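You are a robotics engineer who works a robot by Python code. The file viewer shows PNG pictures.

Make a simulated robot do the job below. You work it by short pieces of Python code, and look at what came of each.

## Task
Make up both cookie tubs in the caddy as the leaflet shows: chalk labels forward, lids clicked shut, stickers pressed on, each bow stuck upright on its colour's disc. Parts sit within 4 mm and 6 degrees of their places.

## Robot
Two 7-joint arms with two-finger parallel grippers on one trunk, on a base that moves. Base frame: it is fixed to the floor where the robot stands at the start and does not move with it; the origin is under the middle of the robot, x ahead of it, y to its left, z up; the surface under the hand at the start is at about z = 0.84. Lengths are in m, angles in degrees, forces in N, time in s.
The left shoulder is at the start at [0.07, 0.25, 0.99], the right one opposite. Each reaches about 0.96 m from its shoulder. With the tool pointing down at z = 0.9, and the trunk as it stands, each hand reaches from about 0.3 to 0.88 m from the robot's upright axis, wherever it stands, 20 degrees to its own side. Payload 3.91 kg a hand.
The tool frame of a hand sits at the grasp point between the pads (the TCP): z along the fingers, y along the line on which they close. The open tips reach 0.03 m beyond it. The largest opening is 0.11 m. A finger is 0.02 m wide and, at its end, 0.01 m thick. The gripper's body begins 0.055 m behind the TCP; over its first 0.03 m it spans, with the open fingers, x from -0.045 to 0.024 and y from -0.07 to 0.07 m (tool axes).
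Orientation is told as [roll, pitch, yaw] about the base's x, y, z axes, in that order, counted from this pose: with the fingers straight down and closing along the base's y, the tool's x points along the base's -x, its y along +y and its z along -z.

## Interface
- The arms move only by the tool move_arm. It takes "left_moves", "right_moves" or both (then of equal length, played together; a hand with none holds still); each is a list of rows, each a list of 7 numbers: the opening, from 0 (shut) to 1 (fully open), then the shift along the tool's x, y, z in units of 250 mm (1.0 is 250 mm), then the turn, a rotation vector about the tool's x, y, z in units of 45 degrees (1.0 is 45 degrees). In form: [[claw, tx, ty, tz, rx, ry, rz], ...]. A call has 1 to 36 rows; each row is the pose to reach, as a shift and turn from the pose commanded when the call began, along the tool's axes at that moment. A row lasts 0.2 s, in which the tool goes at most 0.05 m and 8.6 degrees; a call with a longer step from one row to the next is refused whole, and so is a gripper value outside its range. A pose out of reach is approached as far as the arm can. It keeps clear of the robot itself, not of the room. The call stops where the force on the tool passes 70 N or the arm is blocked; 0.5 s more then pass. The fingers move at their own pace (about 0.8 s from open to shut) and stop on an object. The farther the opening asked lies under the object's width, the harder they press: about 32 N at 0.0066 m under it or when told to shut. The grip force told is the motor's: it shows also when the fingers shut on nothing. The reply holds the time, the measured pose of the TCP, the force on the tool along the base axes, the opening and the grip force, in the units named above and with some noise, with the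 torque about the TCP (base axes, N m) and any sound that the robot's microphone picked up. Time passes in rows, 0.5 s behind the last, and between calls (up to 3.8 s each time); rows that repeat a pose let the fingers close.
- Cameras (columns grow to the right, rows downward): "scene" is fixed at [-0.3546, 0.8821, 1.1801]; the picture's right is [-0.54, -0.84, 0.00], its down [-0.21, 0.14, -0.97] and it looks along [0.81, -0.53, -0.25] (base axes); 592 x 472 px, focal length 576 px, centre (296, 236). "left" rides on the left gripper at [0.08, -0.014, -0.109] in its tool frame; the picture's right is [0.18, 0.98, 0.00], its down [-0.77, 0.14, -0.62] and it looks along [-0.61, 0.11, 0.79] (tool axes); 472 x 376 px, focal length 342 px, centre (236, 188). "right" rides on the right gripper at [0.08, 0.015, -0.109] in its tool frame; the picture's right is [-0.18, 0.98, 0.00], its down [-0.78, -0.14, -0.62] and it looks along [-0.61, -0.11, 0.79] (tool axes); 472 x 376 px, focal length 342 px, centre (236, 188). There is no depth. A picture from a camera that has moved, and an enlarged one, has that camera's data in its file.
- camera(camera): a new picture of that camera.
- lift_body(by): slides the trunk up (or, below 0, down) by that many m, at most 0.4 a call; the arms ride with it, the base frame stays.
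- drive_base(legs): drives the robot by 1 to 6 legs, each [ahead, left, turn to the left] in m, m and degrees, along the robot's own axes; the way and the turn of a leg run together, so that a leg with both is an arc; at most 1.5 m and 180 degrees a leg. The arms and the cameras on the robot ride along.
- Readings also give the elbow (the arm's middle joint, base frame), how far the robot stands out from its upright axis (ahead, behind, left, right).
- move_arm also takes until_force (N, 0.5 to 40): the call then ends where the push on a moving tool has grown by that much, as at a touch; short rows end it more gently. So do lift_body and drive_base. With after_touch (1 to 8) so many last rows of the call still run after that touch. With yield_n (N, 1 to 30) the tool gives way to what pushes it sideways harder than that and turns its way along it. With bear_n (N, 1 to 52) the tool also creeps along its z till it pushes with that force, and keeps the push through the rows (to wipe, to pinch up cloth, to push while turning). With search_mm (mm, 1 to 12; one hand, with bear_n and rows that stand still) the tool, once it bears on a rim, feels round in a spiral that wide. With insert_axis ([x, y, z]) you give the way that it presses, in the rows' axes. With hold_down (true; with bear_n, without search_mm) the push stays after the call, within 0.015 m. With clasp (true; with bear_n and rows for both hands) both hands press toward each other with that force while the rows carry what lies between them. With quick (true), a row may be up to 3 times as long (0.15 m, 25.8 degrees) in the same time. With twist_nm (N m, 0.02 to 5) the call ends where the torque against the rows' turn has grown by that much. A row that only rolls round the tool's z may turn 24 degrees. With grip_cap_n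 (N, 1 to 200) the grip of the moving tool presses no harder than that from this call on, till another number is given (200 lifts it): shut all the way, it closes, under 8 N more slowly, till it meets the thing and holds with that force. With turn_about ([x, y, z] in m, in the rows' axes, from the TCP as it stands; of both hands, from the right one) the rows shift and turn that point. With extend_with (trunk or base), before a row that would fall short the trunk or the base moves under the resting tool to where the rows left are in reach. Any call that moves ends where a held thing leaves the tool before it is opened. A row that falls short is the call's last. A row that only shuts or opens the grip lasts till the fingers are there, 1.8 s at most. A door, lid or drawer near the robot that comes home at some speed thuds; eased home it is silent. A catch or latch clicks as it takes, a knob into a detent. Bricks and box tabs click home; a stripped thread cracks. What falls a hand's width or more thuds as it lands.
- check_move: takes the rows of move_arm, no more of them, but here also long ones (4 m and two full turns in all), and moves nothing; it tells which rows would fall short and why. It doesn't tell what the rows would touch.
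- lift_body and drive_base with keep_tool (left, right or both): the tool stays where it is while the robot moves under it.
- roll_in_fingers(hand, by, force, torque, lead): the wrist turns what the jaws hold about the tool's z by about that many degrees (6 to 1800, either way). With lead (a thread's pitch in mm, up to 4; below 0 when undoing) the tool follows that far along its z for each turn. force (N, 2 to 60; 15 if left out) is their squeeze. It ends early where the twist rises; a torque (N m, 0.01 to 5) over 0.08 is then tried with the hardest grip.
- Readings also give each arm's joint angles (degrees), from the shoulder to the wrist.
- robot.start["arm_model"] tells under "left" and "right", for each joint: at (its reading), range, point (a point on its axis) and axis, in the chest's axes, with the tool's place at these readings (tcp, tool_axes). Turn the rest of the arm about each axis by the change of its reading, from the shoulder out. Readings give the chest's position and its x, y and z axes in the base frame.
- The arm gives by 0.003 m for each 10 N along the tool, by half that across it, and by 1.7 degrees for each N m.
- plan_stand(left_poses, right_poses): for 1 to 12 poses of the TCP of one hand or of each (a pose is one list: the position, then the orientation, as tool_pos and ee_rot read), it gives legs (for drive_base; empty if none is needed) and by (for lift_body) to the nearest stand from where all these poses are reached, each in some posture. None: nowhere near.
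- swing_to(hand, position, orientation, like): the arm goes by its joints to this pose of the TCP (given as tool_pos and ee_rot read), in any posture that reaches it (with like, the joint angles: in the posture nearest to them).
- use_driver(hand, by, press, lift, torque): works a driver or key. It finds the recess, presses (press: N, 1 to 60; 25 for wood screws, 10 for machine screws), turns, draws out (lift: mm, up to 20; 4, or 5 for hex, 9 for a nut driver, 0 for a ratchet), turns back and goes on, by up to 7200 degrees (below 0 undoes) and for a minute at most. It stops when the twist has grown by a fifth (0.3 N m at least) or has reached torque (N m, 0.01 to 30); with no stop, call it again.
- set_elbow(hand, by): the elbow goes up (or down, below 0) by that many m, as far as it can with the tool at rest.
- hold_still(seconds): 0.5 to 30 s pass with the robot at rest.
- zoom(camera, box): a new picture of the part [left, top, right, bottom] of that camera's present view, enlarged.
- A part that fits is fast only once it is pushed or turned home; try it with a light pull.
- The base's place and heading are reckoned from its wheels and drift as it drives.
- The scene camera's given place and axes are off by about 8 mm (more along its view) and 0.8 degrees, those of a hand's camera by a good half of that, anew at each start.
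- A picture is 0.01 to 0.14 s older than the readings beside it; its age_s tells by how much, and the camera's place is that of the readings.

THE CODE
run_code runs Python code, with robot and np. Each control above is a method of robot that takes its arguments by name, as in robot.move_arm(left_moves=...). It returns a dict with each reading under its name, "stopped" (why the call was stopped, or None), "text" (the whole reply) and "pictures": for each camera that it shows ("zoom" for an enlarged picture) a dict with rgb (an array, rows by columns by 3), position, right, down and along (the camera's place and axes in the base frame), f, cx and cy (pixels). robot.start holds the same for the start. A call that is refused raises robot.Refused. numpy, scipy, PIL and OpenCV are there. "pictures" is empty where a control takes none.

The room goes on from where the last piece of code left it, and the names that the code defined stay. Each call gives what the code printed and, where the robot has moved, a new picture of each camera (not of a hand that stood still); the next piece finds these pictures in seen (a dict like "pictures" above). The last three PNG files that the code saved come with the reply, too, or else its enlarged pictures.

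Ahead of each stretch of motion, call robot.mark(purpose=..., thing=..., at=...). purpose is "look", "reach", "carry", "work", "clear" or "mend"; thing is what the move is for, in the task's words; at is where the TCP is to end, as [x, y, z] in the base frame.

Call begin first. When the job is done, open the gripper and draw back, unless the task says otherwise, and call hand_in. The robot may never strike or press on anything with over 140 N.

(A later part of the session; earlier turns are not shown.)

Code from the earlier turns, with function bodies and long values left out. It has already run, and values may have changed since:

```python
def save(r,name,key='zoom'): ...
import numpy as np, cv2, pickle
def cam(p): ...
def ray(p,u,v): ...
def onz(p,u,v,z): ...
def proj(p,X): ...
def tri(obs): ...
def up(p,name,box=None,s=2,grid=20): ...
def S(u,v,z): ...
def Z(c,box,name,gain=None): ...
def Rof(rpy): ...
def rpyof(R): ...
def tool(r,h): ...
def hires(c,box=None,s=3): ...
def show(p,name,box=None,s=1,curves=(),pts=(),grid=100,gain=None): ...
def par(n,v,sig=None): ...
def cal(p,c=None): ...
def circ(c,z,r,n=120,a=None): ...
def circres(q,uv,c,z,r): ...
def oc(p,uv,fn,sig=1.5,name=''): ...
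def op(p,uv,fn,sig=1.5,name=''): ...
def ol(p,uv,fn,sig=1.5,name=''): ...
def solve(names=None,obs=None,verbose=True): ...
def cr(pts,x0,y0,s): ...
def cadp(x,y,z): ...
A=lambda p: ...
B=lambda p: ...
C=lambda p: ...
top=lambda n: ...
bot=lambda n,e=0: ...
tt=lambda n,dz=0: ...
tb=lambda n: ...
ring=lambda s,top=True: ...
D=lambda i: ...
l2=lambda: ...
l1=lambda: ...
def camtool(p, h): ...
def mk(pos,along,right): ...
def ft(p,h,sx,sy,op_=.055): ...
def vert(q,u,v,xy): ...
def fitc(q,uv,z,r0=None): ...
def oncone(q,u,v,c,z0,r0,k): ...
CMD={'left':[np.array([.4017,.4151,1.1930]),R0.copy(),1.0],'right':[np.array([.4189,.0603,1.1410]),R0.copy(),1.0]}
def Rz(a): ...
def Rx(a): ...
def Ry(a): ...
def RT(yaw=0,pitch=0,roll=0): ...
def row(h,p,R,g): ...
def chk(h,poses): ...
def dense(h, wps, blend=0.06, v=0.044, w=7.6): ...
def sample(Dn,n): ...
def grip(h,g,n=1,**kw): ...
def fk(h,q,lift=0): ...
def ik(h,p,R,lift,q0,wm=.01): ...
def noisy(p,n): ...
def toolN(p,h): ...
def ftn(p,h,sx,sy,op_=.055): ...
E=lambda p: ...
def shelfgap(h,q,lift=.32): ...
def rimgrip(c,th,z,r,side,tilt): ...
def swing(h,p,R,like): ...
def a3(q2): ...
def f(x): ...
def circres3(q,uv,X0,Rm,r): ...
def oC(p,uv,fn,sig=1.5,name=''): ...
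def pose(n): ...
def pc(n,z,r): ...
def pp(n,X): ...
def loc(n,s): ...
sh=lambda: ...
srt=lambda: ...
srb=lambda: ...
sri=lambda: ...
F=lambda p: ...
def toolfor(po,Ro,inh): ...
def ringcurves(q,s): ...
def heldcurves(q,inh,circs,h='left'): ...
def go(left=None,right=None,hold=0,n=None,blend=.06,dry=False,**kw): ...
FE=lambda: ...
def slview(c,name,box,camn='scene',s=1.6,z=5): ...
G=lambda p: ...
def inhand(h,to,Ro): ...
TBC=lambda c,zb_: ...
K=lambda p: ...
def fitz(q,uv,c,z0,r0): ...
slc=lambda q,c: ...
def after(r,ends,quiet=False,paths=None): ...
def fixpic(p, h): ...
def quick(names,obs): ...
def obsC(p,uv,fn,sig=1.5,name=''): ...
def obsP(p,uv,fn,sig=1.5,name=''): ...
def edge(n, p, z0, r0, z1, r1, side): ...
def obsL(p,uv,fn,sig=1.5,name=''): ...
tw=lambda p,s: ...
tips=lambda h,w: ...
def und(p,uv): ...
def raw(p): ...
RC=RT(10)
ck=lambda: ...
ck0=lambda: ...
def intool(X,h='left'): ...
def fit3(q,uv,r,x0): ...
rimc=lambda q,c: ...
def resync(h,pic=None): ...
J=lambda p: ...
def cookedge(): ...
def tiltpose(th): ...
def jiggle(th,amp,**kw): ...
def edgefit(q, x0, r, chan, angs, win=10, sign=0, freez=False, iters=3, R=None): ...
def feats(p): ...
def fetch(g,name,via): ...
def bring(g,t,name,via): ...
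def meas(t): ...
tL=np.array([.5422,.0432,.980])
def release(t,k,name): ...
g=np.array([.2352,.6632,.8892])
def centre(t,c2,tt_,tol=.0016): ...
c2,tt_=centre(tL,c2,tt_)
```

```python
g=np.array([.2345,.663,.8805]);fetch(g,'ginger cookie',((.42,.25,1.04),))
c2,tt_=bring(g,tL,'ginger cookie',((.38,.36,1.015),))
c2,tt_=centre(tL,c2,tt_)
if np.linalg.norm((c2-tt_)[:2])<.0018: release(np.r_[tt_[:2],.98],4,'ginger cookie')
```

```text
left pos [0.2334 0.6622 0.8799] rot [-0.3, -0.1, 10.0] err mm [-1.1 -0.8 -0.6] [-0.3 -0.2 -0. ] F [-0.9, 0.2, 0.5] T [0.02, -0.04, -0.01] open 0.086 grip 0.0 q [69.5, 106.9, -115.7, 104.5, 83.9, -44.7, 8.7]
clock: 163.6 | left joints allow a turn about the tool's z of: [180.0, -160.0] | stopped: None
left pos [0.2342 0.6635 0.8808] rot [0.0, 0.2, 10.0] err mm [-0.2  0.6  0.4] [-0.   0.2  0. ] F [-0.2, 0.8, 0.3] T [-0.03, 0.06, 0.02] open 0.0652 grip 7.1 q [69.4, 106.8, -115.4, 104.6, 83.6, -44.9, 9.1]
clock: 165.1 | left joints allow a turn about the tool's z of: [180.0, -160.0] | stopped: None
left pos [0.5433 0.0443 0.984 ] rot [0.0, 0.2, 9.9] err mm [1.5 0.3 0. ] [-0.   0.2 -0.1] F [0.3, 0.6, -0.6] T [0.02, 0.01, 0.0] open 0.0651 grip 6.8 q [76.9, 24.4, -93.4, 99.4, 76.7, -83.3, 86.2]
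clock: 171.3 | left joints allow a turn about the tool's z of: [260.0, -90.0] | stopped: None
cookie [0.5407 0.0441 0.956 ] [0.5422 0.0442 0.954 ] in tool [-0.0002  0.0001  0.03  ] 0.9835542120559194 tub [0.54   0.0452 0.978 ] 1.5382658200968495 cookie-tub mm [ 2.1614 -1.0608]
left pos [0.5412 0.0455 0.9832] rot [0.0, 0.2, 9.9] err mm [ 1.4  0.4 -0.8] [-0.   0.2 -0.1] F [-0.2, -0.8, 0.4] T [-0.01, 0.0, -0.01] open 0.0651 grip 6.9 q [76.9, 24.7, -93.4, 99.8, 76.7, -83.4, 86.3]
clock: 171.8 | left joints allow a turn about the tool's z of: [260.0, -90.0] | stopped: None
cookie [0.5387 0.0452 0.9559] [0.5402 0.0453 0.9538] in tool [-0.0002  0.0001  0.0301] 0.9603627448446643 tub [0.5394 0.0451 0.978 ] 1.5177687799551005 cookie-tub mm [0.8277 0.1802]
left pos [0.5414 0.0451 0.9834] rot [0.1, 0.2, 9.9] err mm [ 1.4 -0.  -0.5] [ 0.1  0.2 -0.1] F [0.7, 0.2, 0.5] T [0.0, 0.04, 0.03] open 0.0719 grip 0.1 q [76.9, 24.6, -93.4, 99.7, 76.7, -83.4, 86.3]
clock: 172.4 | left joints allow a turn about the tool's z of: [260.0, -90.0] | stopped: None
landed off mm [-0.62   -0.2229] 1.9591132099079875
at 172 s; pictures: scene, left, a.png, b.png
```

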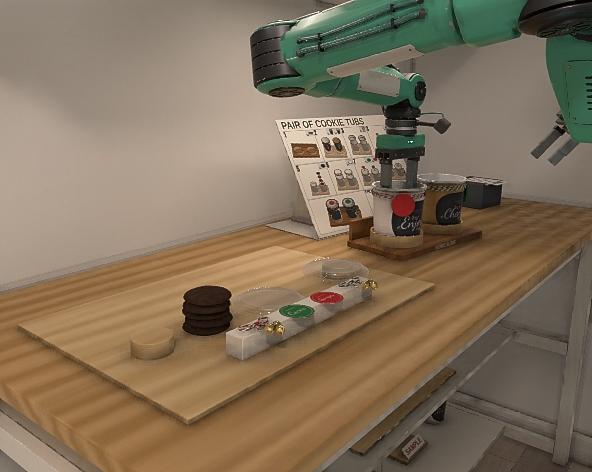

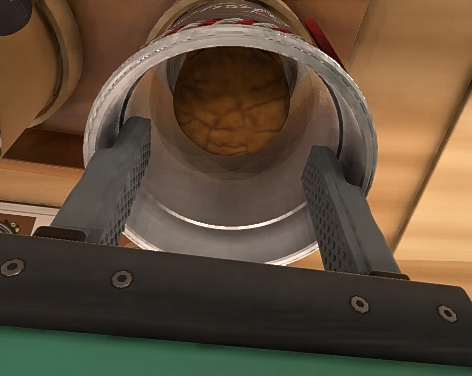

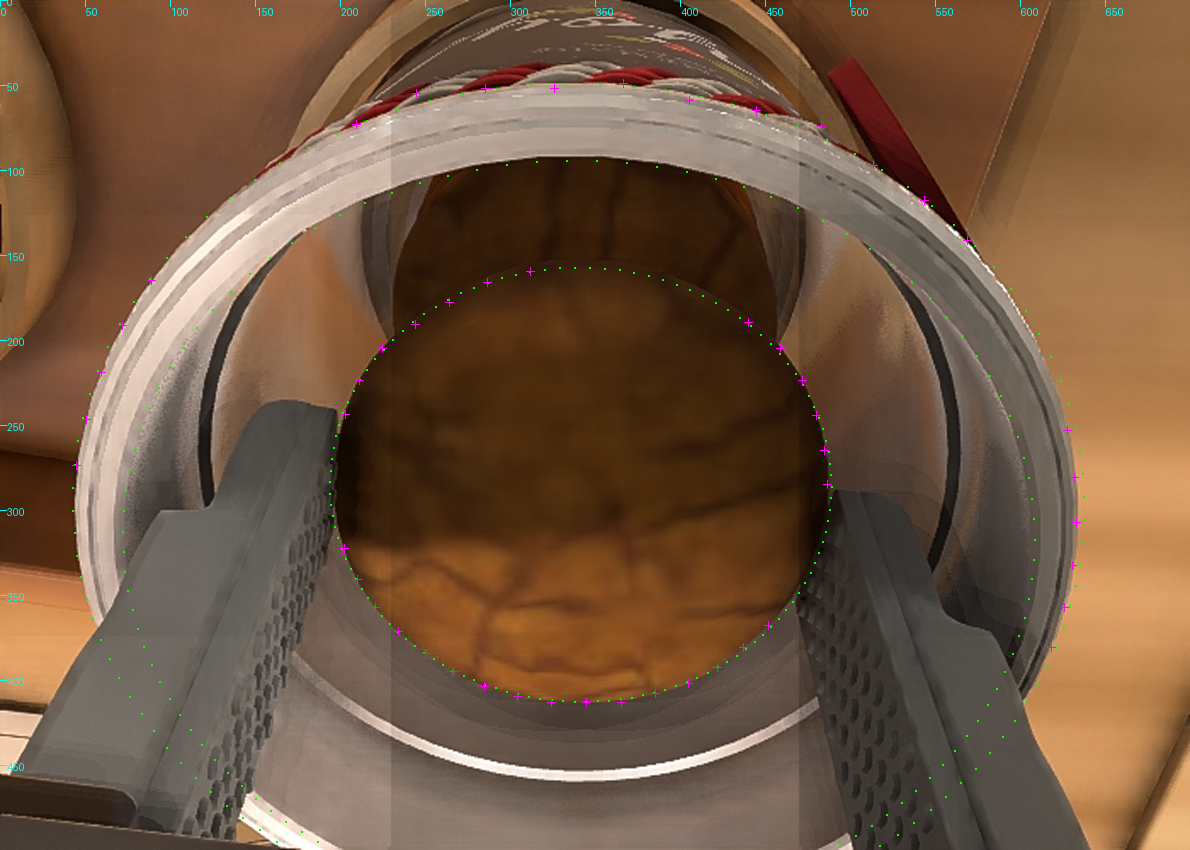

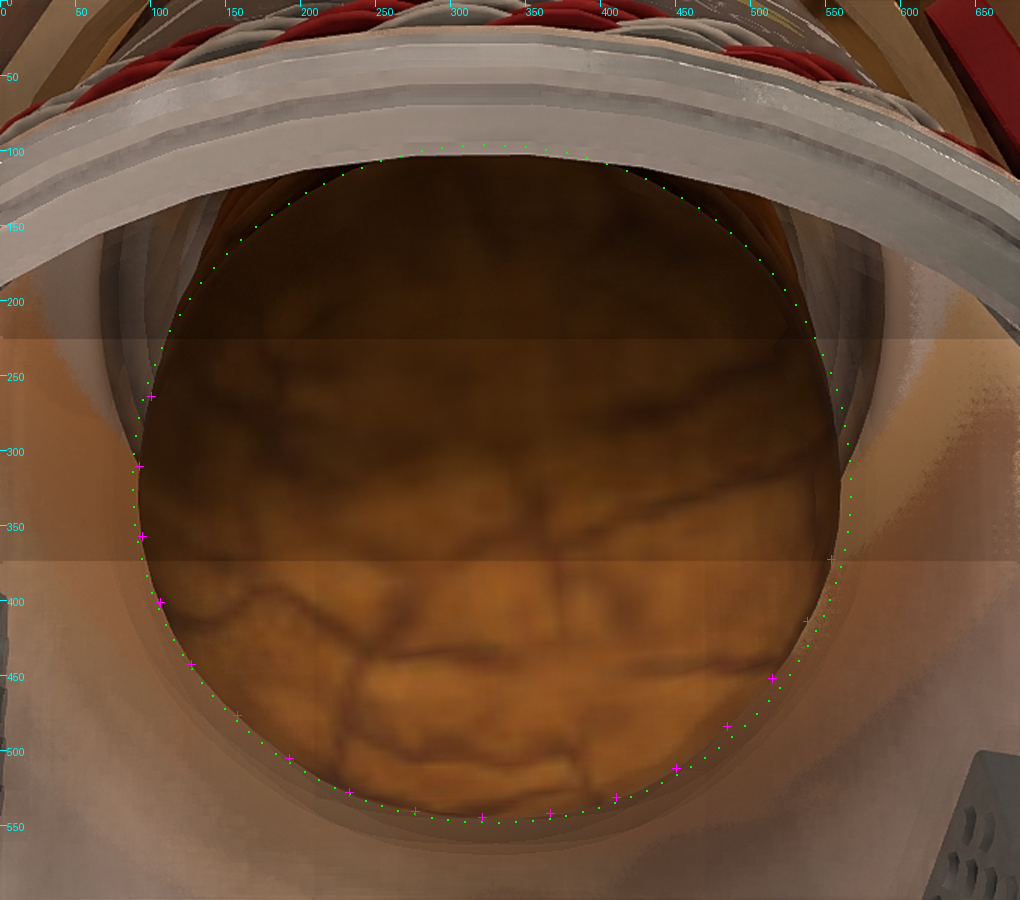

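```python
p0,Rc,g0=CMD['left'];cg=np.array([.348,.579,.965])
robot.mark(purpose='reach',thing='cocoa cookie',at=[.348,.579,.923])
r=go(left=[(np.r_[p0[:2],1.03],Rc,g0,.6),((.45,.27,1.04),RC,.74),(cg+[.01,-.04,.03],RC,.76),(cg,RC,.76,.6)],blend=.03)
A1=fixpic(hires('left',(0,0,400,260),3),'left');show(A1,'a.png',s=1.2,grid=50)
A2=hires('scene',(155,235,265,345),5);q=cal(A2);show(A2,'b.png',s=1.7,pts=proj(q,tips('left',.0856)),grid=50)
```

```text
left pos [0.3495 0.5791 0.9646] rot [-0.1, 0.3, 10.3] err mm [ 1.5  0.1 -0.4] [-0.2  0.3  0.3] F [-0.1, 0.7, 0.1] T [-0.01, -0.01, -0.03] open 0.0843 grip 0.0 q [68.8, 99.9, -96.1, 113.6, 82.2, -63.9, 25.5]
clock: 177.0 | left joints allow a turn about the tool's z of: [190.0, -140.0] | stopped: None
at 177 s; pictures: scene, left, a.png, b.png
```

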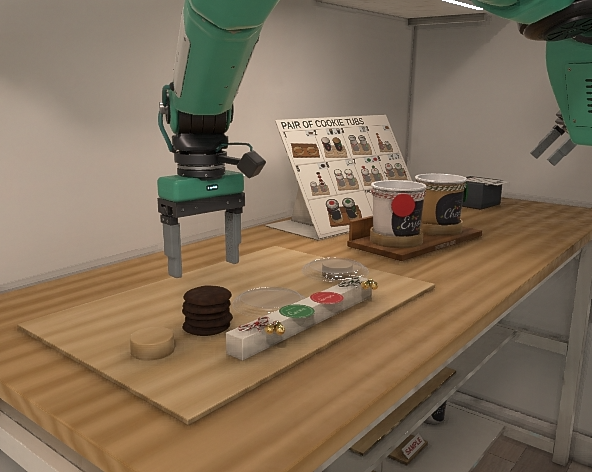

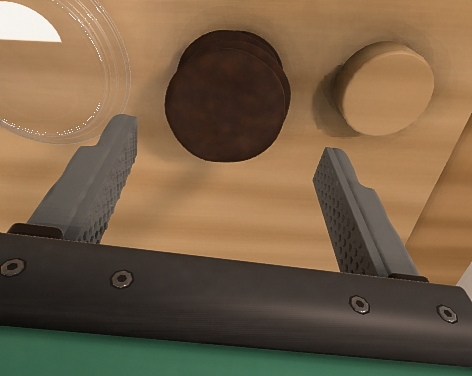

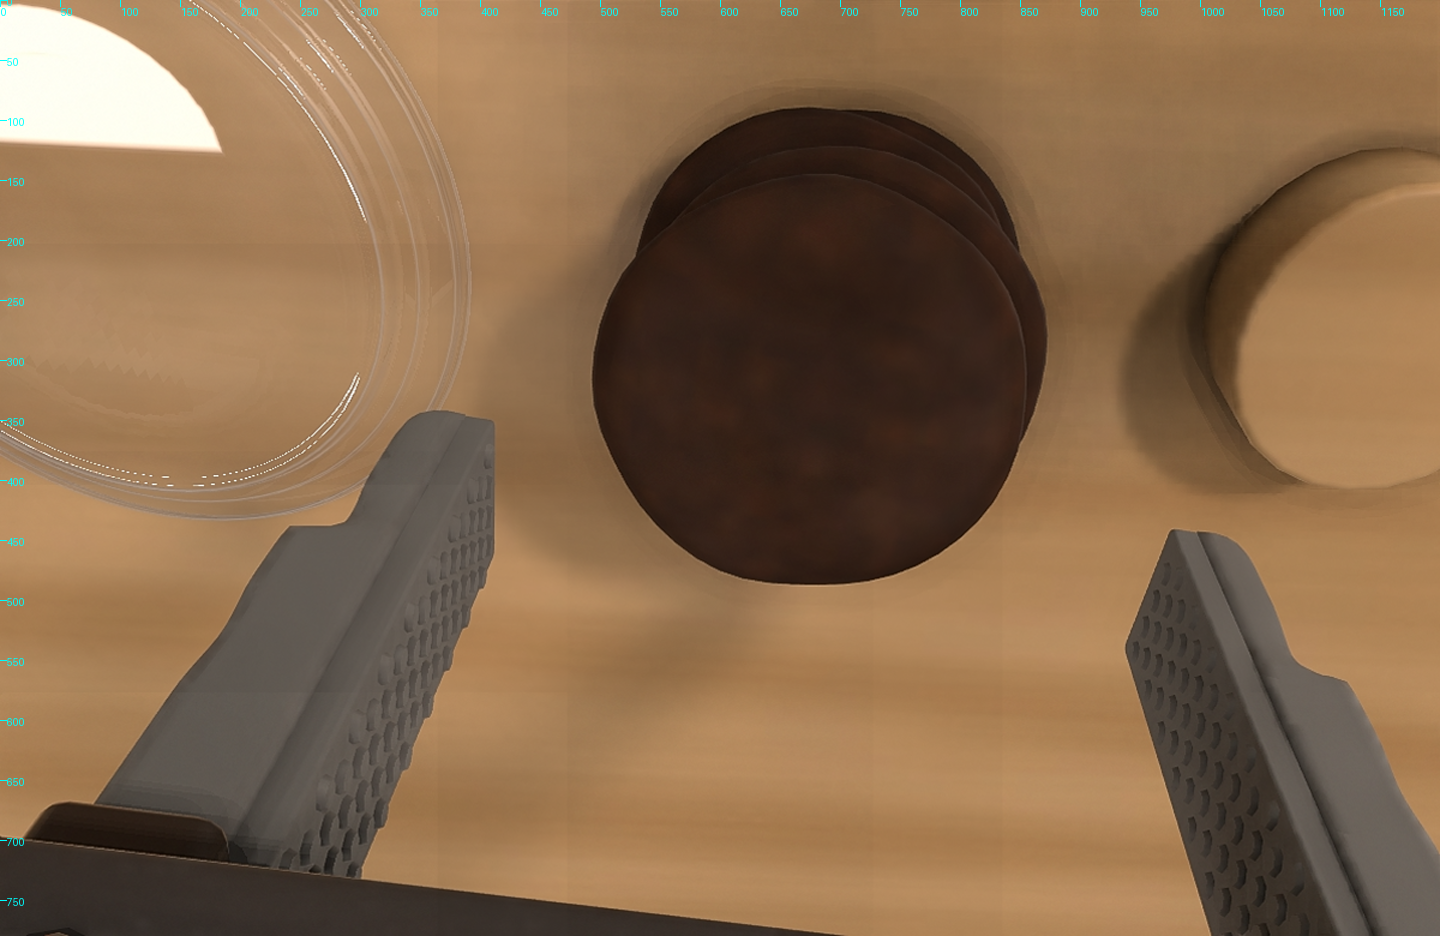

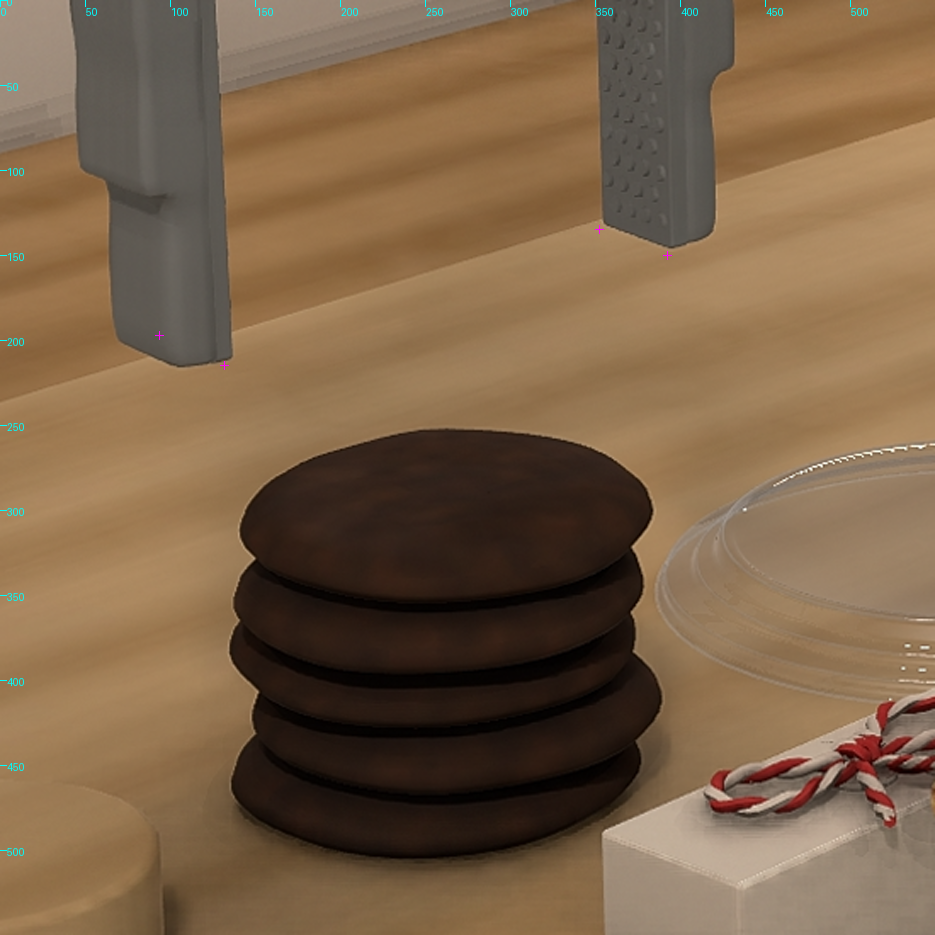

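```python
q=cal(A1);L12=lambda p:np.array(p)/1.2
x,e=fit3(q,L12([(820,174),(700,207),(620,280),(592,380),(630,490),(720,568),(820,584),(930,558),(1000,485),(1026,380),(995,260),(920,198)]),.0338,[.348,.579,.895]);print(x,e)
for k,uv in enumerate([[(835,146),(760,160),(960,190),(1047,330)],[(810,107),(720,130),(660,190)],[(850,110),(940,140),(1005,205)]]): print(fitc(q,L12(uv),x[2]-[.011,.033,.044][k],.0338))
print('lid1',fitc(q,L12([(471,280),(440,110),(375,10),(440,425),(220,519),(50,487)]),.849))
def meas(t,dark=True):
    A=fixpic(hires('left',(60,0,410,250),2),'left');q=cal(A);br,lum=feats(A);yaw=rpyof(CMD['left'][1])[2]
    c,u1,e1=edgefit(q,CMD['left'][0]-[0,0,.028],.0338,lum,yaw+np.r_[-60:61:4,115:145:4,215:245:4],win=22,sign=1)
    c2,u1,e1=edgefit(q,c,.0338,lum,yaw+np.r_[-70:71:3,112:150:3,210:250:3],win=5,sign=1,freez=True)
    tt_,u2,e2=edgefit(q,[t[0],t[1],t[2]-.002],.0582,br,yaw+np.r_[95:212:2,245:265:2],win=14,sign=-1)
    show(A,'a.png',s=1.7,curves=[proj(q,circ(c2,c2[2],.0338)),proj(q,circ(tt_,tt_[2],.0582)),proj(q,circ(tt_,t[2],.0522))],pts=np.r_[u1[::3],u2[::3]],grid=50)
    print('cookie',c,c2,'in tool',intool(c2),e1,'tub',tt_,e2,'cookie-tub mm',(c2-tt_)[:2]*1000);return c2,tt_
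def release(t,k,name):
    robot.mark(purpose='clear',thing=name,at=[t[0],t[1],1.03])
    r=grip('left',.0725/.11)
    A=fixpic(hires('left',(150,20,320,170),4),'left');q=cal(A);br,lum=feats(A);z=t[2]-.1235+.007+.011*k
    c,u,e=edgefit(q,[t[0],t[1],z],.0338,lum,10+np.r_[-100:101:4],win=25,sign=1)
    show(A,'b.png',s=1.5,curves=[proj(q,circ(t,z,.0338))],pts=u[::3],grid=50);print('landed off mm',(c[:2]-t[:2])*1000,e)
g=np.array([x[0],x[1],x[2]+.028]);print(g);assert abs(g[2]-.923)<.003
go(left=[(g,RC,.74,.5)]);r=grip('left',0,grip_cap_n=8);assert .063<r['left_opening']<.071
tR=np.array([.5675,-.1098,.981])
def bring(g,t,name,via):
    robot.mark(purpose='carry',thing=name,at=[t[0],t[1],.985])
    r=go(left=[(g+[0,0,.04],RC,0,.5),via+(RC,0,.9),((t[0]-.015,t[1]+.05,1.04),RC,0,.9),((t[0],t[1],1.025),RC,0,.5),((t[0],t[1],.985),RC,0,.35)],blend=.03)
    assert np.linalg.norm(r['left_force'])<4 and not r['stopped']
    return meas(t)
c2,tt_=bring(g,tR,'cocoa cookie',((.45,.27,1.04),))
```

```text
[0.3492 0.576  0.8935] 5.3
(array([0.3473, 0.579 , 0.0338]), np.float64(2.1863529507053197))
(array([0.3036, 0.5296, 0.0338]), np.float64(21.437144339383924))
(array([0.2869, 0.5912, 0.0338]), np.float64(21.671083210005918))
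lid1 (array([0.3781, 0.4551, 0.0624]), np.float64(4.375760344433482))
[0.3492 0.576  0.9215]
left pos [0.3492 0.5758 0.9208] rot [-0.2, 0.4, 10.2] err mm [-0.  -0.2 -0.7] [-0.3  0.4  0.2] F [-0.2, 0.3, 0.0] T [0.01, -0.02, 0.02] open 0.0843 grip 0.1 q [65.3, 96.4, -99.1, 110.8, 79.9, -58.0, 27.3]
clock: 178.5 | left joints allow a turn about the tool's z of: [200.0, -140.0] | stopped: None
left pos [0.3494 0.5756 0.9212] rot [-0.2, 0.3, 10.2] err mm [ 0.2 -0.4 -0.3] [-0.2  0.3  0.2] F [0.1, 0.9, 0.4] T [0.02, -0.01, -0.01] open 0.0673 grip 8.8 q [65.2, 96.5, -99.0, 110.9, 79.8, -57.8, 27.3]
clock: 180.3 | left joints allow a turn about the tool's z of: [200.0, -140.0] | stopped: None
left pos [ 0.5693 -0.1097  0.9844] rot [-0.1, 0.2, 10.2] err mm [ 1.8  0.1 -0.6] [-0.1  0.2  0.2] F [-0.2, 0.5, -0.6] T [0.01, -0.02, 0.0] open 0.0673 grip 9.3 q [77.8, 2.2, -93.8, 77.6, 79.0, -83.1, 86.7]
clock: 186.6 | left joints allow a turn about the tool's z of: [250.0, -90.0] | stopped: None
cookie [ 0.5694 -0.1094  0.9569] [ 0.5695 -0.1093  0.9566] in tool [-0.0019  0.0002  0.0283] 0.7890659953816688 tub [ 0.5668 -0.1095  0.979 ] 1.0263624399382425 cookie-tub mm [2.6695 0.2222]
at 187 s; pictures: scene, left, a.png
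```

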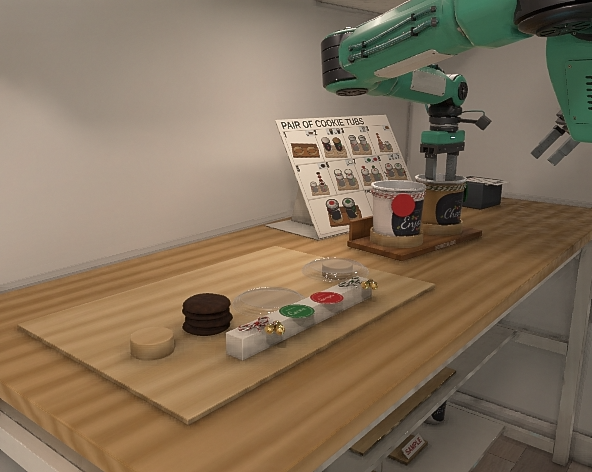

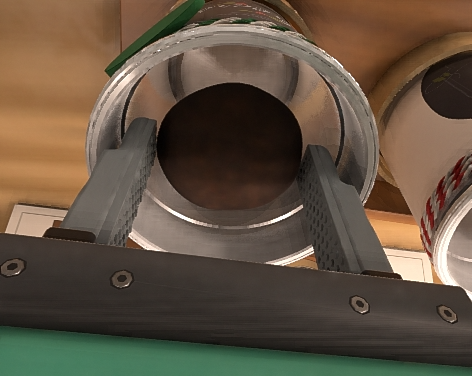

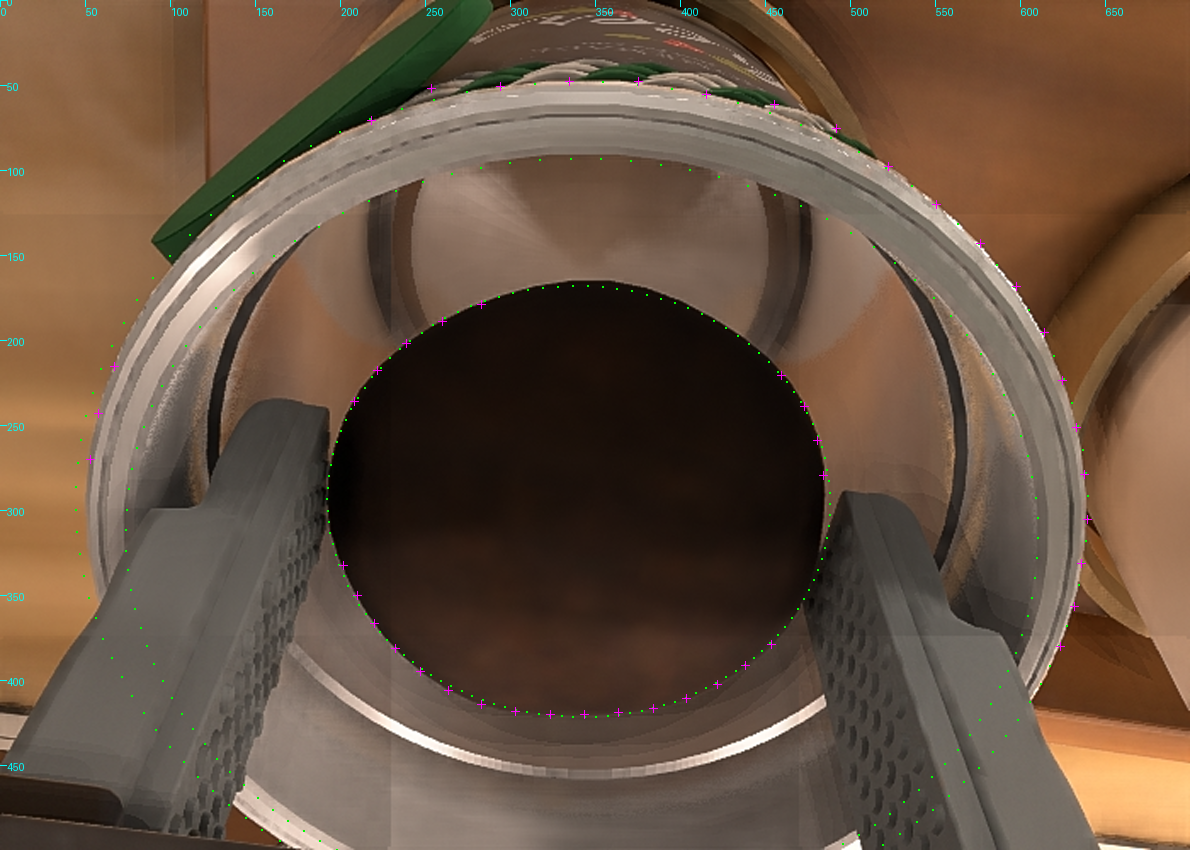

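```python
tR[2]=.980
r=go(left=[(CMD['left'][0]+[-.0022,.0003,-.0012],None,0,.3)],n=2);assert np.linalg.norm(r['left_force'])<3
c2,tt_=meas(tR)
if np.linalg.norm((c2-tt_)[:2])<.0015: release(np.r_[tt_[:2],.98],0,'cocoa cookie')
```

```text
left pos [ 0.566  -0.11    0.9836] rot [-0.1, 0.2, 10.2] err mm [ 0.5 -0.5 -0.1] [-0.1  0.2  0.2] F [-0.2, -0.1, 0.0] T [0.02, -0.02, 0.01] open 0.0673 grip 8.6 q [77.7, 2.3, -93.9, 78.2, 78.9, -83.1, 87.1]
clock: 187.3 | left joints allow a turn about the tool's z of: [260.0, -90.0] | stopped: None
cookie [ 0.5673 -0.1091  0.9557] [ 0.5674 -0.109   0.9555] in tool [-0.0019  0.0002  0.0282] 0.8412359922185413 tub [ 0.5678 -0.1092  0.978 ] 1.4054004276839875 cookie-tub mm [-0.4321  0.1535]
left pos [ 0.5664 -0.1104  0.9835] rot [0.0, 0.3, 10.1] err mm [ 0.8 -0.9 -0.2] [-0.1  0.3  0.1] F [0.9, -0.3, -0.3] T [0.0, -0.01, 0.03] open 0.0724 grip 0.0 q [77.7, 2.2, -93.8, 78.0, 78.9, -83.2, 87.0]
clock: 187.9 | left joints allow a turn about the tool's z of: [260.0, -90.0] | heard: thud | stopped: None
landed off mm [-0.1273 -0.2388] 1.0020685343118507
at 188 s; pictures: scene, left, a.png, b.png
```

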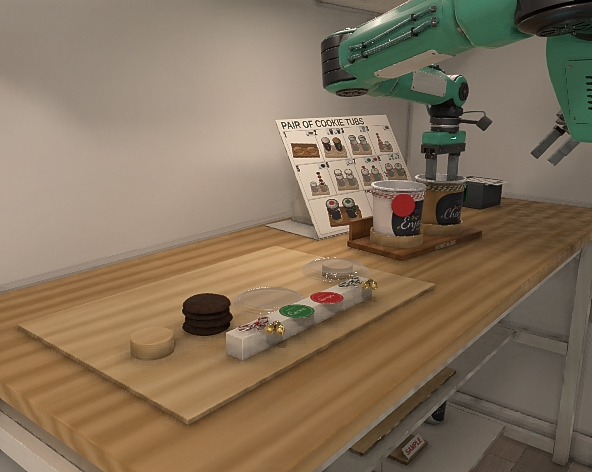

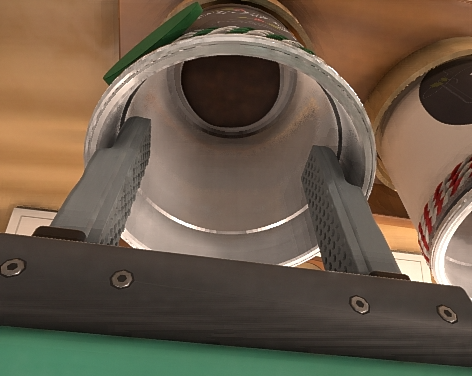

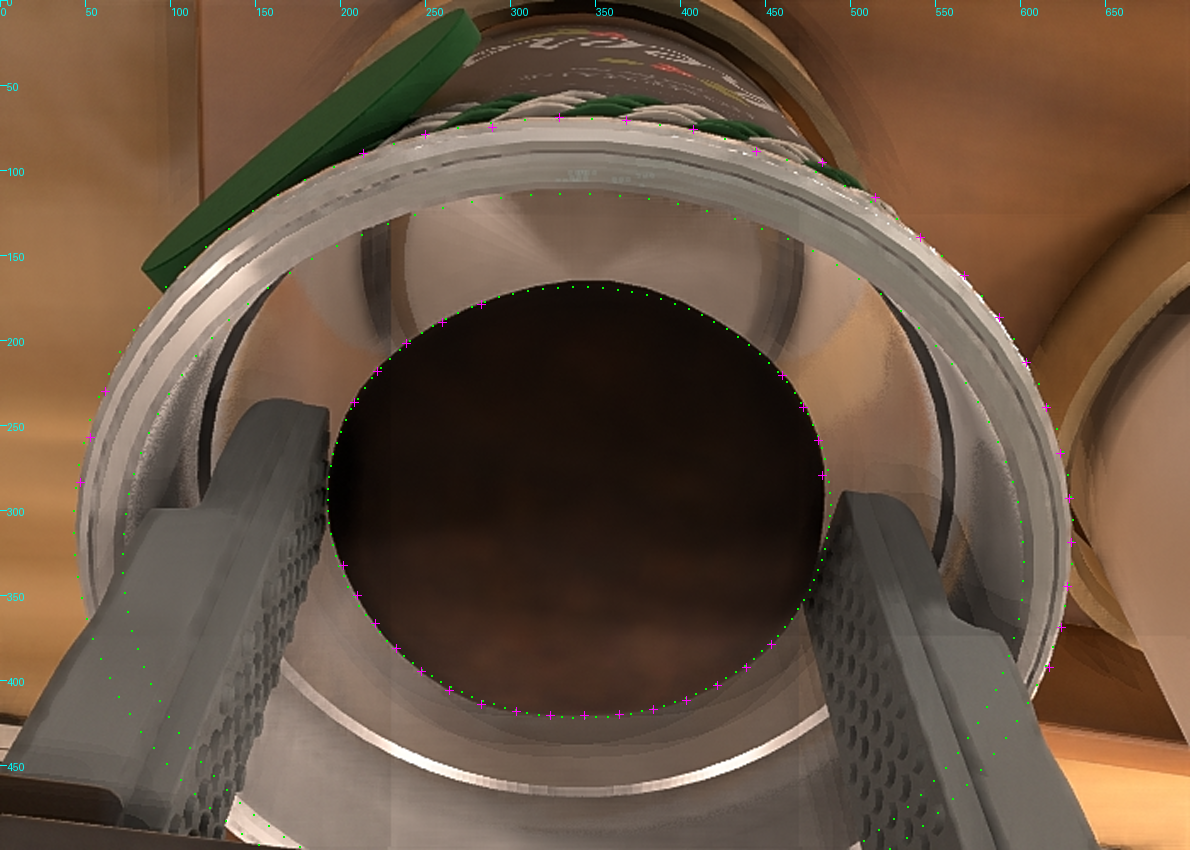

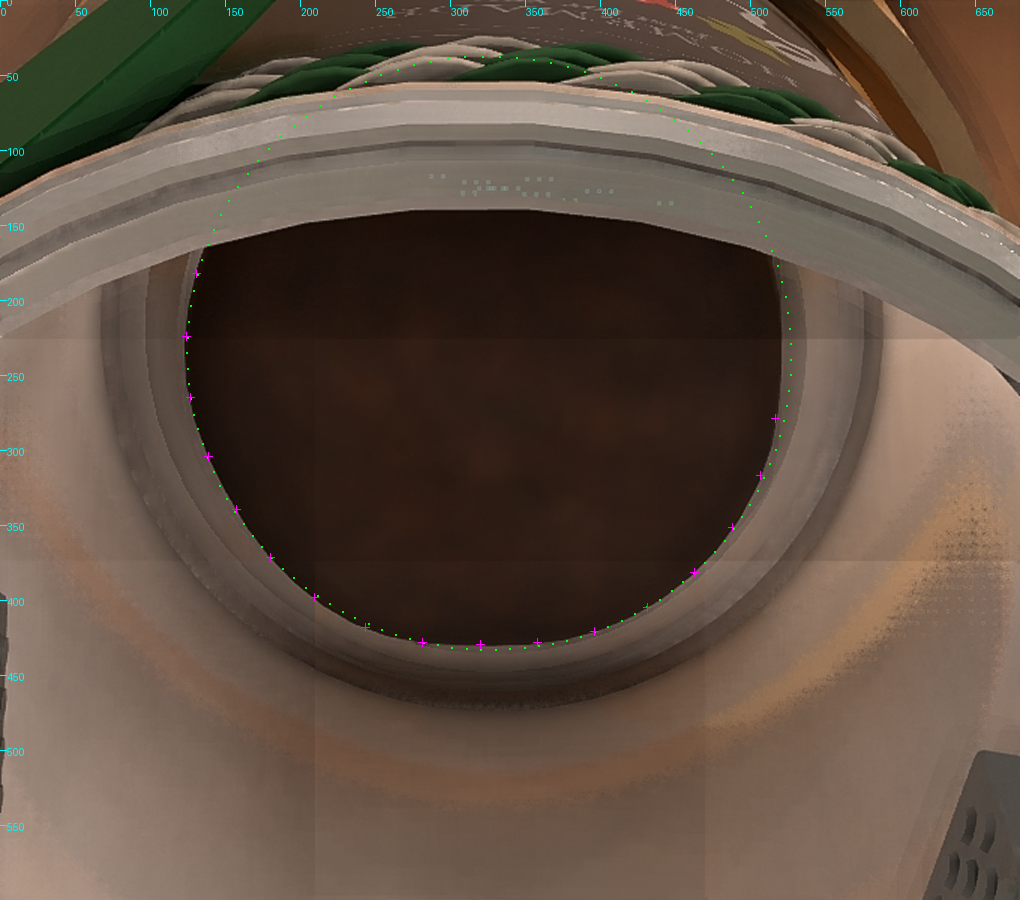

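```python
tR=np.array([.5670,-.1094,.980])
def fetch(g,name,via):
    p0,Rc,g0=CMD['left'];robot.mark(purpose='reach',thing=name,at=list(g))
    w=[(np.r_[p0[:2],1.035],Rc,g0,.6),via+(RC,.74),(g+[.01,-.03,.075],RC,.74),(g+[0,0,.03],RC,.74,.7),(g,RC,.72,.4)]
    r=go(left=w,blend=.025);assert np.linalg.norm(r['left_force'])<4 and not r['stopped']
    r=grip('left',0,grip_cap_n=8);assert .063<r['left_opening']<.071
def bring(g,t,name,via):
    robot.mark(purpose='carry',thing=name,at=[t[0],t[1],.984])
    r=go(left=[(g+[0,0,.04],RC,0,.5),via+(RC,0,.9),((t[0]-.015,t[1]+.05,1.04),RC,0,.9),((t[0],t[1],1.025),RC,0,.5),((t[0],t[1],.984),RC,0,.35)],blend=.03)
    assert np.linalg.norm(r['left_force'])<4 and not r['stopped']
    return meas(t)
def cocoa(g,k):
    g=np.array(g);fetch(g,'cocoa cookie',((.50,.13,1.04),))
    c2,tt_=bring(g,tR,'cocoa cookie',((.45,.27,1.035),));c2,tt_=centre(tR,c2,tt_)
    assert np.linalg.norm((c2-tt_)[:2])<.0018;release(np.r_[tt_[:2],.98],k,'cocoa cookie')
cocoa([.3485,.579,.911],1)
```

```text
left pos [0.3478 0.5793 0.9109] rot [0.0, 0.3, 9.9] err mm [-0.7  0.3 -0.1] [-0.1  0.3 -0.1] F [-0.4, 0.4, 0.8] T [-0.01, -0.02, 0.02] open 0.081 grip 0.1 q [66.9, 95.8, -102.2, 109.9, 79.1, -56.5, 27.1]
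clock: 194.3 | left joints allow a turn about the tool's z of: [200.0, -140.0] | stopped: None
left pos [0.348  0.5781 0.9103] rot [0.0, 0.2, 9.9] err mm [-0.4 -0.9 -0.7] [-0.   0.2 -0.1] F [0.3, 0.7, -0.8] T [0.01, -0.04, 0.03] open 0.0667 grip 7.7 q [66.8, 96.0, -102.2, 110.0, 79.1, -56.3, 27.0]
clock: 195.9 | left joints allow a turn about the tool's z of: [200.0, -140.0] | stopped: None
left pos [ 0.5672 -0.1093  0.9845] rot [0.0, 0.1, 10.0] err mm [0.2 0.1 0.5] [-0.   0.1  0. ] F [-0.3, 0.6, -1.1] T [0.01, -0.02, 0.0] open 0.0667 grip 8.8 q [77.6, 2.3, -93.7, 78.1, 78.7, -83.4, 86.9]
clock: 202.1 | left joints allow a turn about the tool's z of: [260.0, -110.0] | stopped: None
cookie [ 0.5682 -0.109   0.956 ] [ 0.5681 -0.109   0.9562] in tool [-0.0011  0.0002  0.0279] 0.9835501233969663 tub [ 0.5687 -0.1086  0.978 ] 1.145202289713869 cookie-tub mm [-0.5561 -0.3943]
left pos [ 0.5675 -0.1098  0.9845] rot [0.1, 0.2, 10.0] err mm [ 0.5 -0.4  0.5] [ 0.1  0.2 -0. ] F [0.3, -1.2, 0.3] T [-0.01, 0.01, 0.0] open 0.0728 grip 0.2 q [77.6, 2.2, -93.7, 77.9, 78.8, -83.4, 86.8]
clock: 202.6 | left joints allow a turn about the tool's z of: [260.0, -110.0] | stopped: None
landed off mm [-1.1029 -1.5975] 1.5369350843385228
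at 203 s; pictures: scene, a.png, b.png
```

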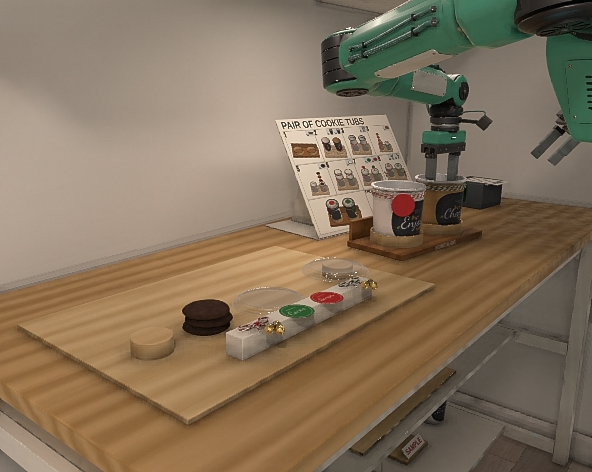

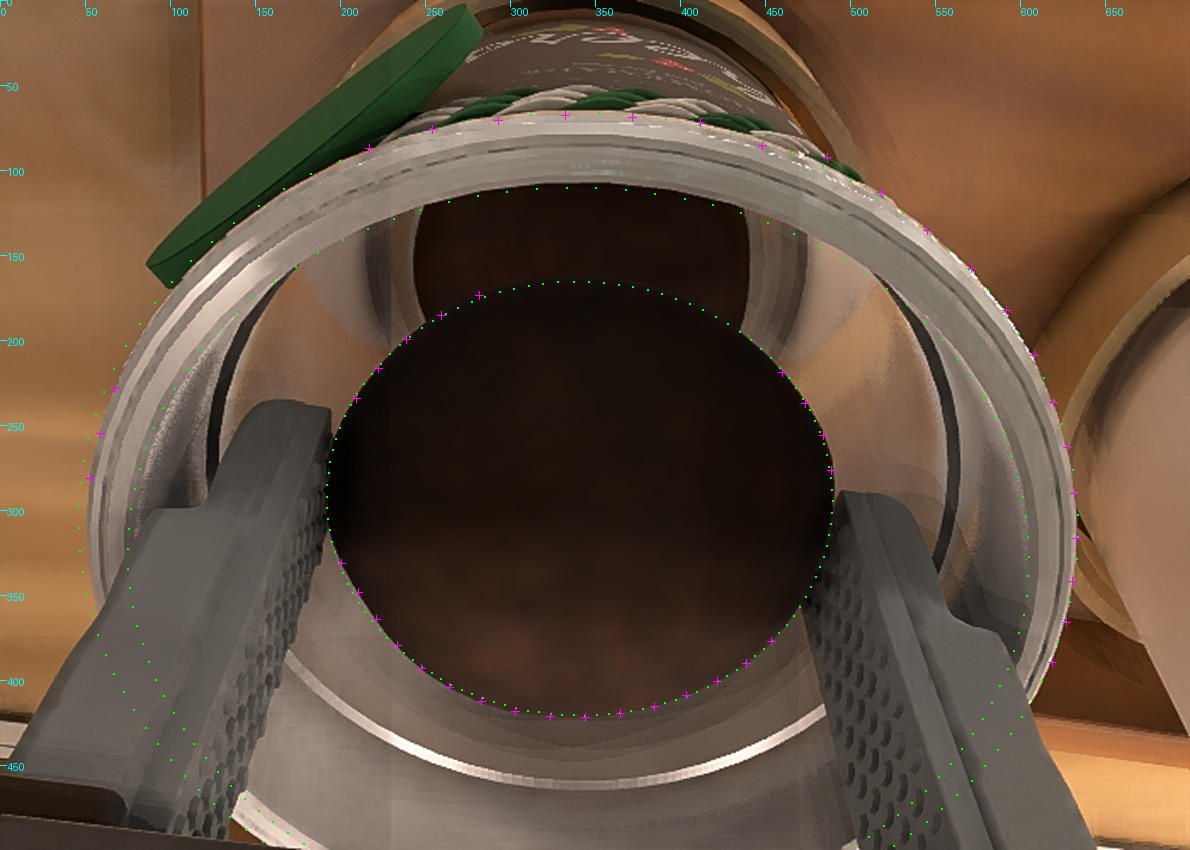

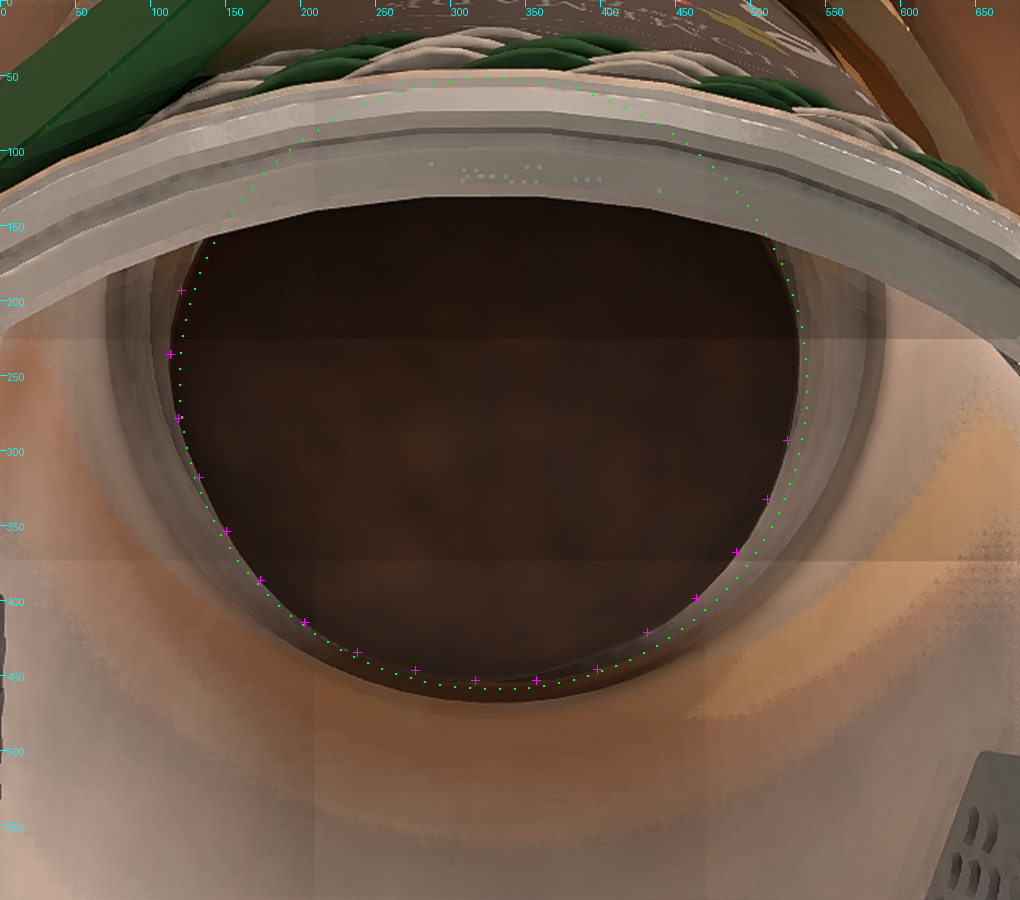

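```python
tR[:2]=[.5672,-.1088]
cocoa([.3495,.5795,.900],2)
```

```text
left pos [0.3479 0.5792 0.8997] rot [-0.3, 0.4, 9.8] err mm [-1.6 -0.3 -0.3] [-0.4  0.3 -0.2] F [-0.2, -0.7, -0.8] T [0.0, -0.02, -0.01] open 0.0791 grip 0.1 q [64.9, 94.9, -101.8, 108.8, 79.1, -54.6, 27.0]
clock: 208.7 | left joints allow a turn about the tool's z of: [200.0, -140.0] | stopped: None
left pos [0.3474 0.579  0.9   ] rot [-0.1, 0.2, 9.9] err mm [-1.9 -0.5  0. ] [-0.1  0.2 -0.1] F [-0.1, -0.1, 0.1] T [-0.02, 0.04, 0.0] open 0.0664 grip 6.2 q [64.8, 94.9, -101.8, 109.0, 78.8, -54.7, 27.2]
clock: 210.1 | left joints allow a turn about the tool's z of: [200.0, -140.0] | stopped: None
left pos [ 0.5671 -0.1087  0.9855] rot [0.0, 0.2, 9.9] err mm [-0.1  0.1  1.5] [-0.   0.2 -0.1] F [0.7, -0.5, 0.1] T [0.02, 0.01, -0.03] open 0.0664 grip 5.7 q [78.2, 2.5, -94.0, 78.4, 79.3, -83.1, 86.7]
clock: 216.4 | left joints allow a turn about the tool's z of: [260.0, -90.0] | stopped: None
cookie [ 0.5712 -0.1077  0.9561] [ 0.5712 -0.1077  0.9561] in tool [-0.0041  0.0003  0.028 ] 0.5166696489455753 tub [ 0.5669 -0.1115  0.978 ] 1.9706767410089105 cookie-tub mm [4.2704 3.7541]
left pos [ 0.5632 -0.1111  0.9846] rot [0.0, 0.2, 9.9] err mm [0.3 1.4 0.5] [-0.   0.2 -0.1] F [0.5, 0.5, 1.0] T [-0.04, 0.0, 0.02] open 0.0664 grip 6.7 q [78.1, 2.2, -94.0, 78.6, 79.2, -83.2, 87.3]
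clock: 217.1 | left joints allow a turn about the tool's z of: [260.0, -110.0] | stopped: None
cookie [ 0.567  -0.1112  0.9562] [ 0.567  -0.1113  0.9562] in tool [-0.0042  0.0003  0.0279] 0.5073567501299071 tub [ 0.5672 -0.1103  0.978 ] 1.078853643892663 cookie-tub mm [-0.2668 -1.0018]
left pos [ 0.5627 -0.111   0.9846] rot [0.1, 0.2, 9.9] err mm [-0.3  1.4  0.4] [ 0.1  0.2 -0.1] F [0.7, -0.4, -0.3] T [-0.02, 0.04, 0.01] open 0.0722 grip 0.1 q [78.1, 2.2, -94.0, 78.6, 79.2, -83.3, 87.4]
clock: 217.7 | left joints allow a turn about the tool's z of: [260.0, -110.0] | stopped: None
landed off mm [-1.2932 -1.3963] 1.0678058943045172
at 218 s; pictures: scene, left, a.png, b.png
```

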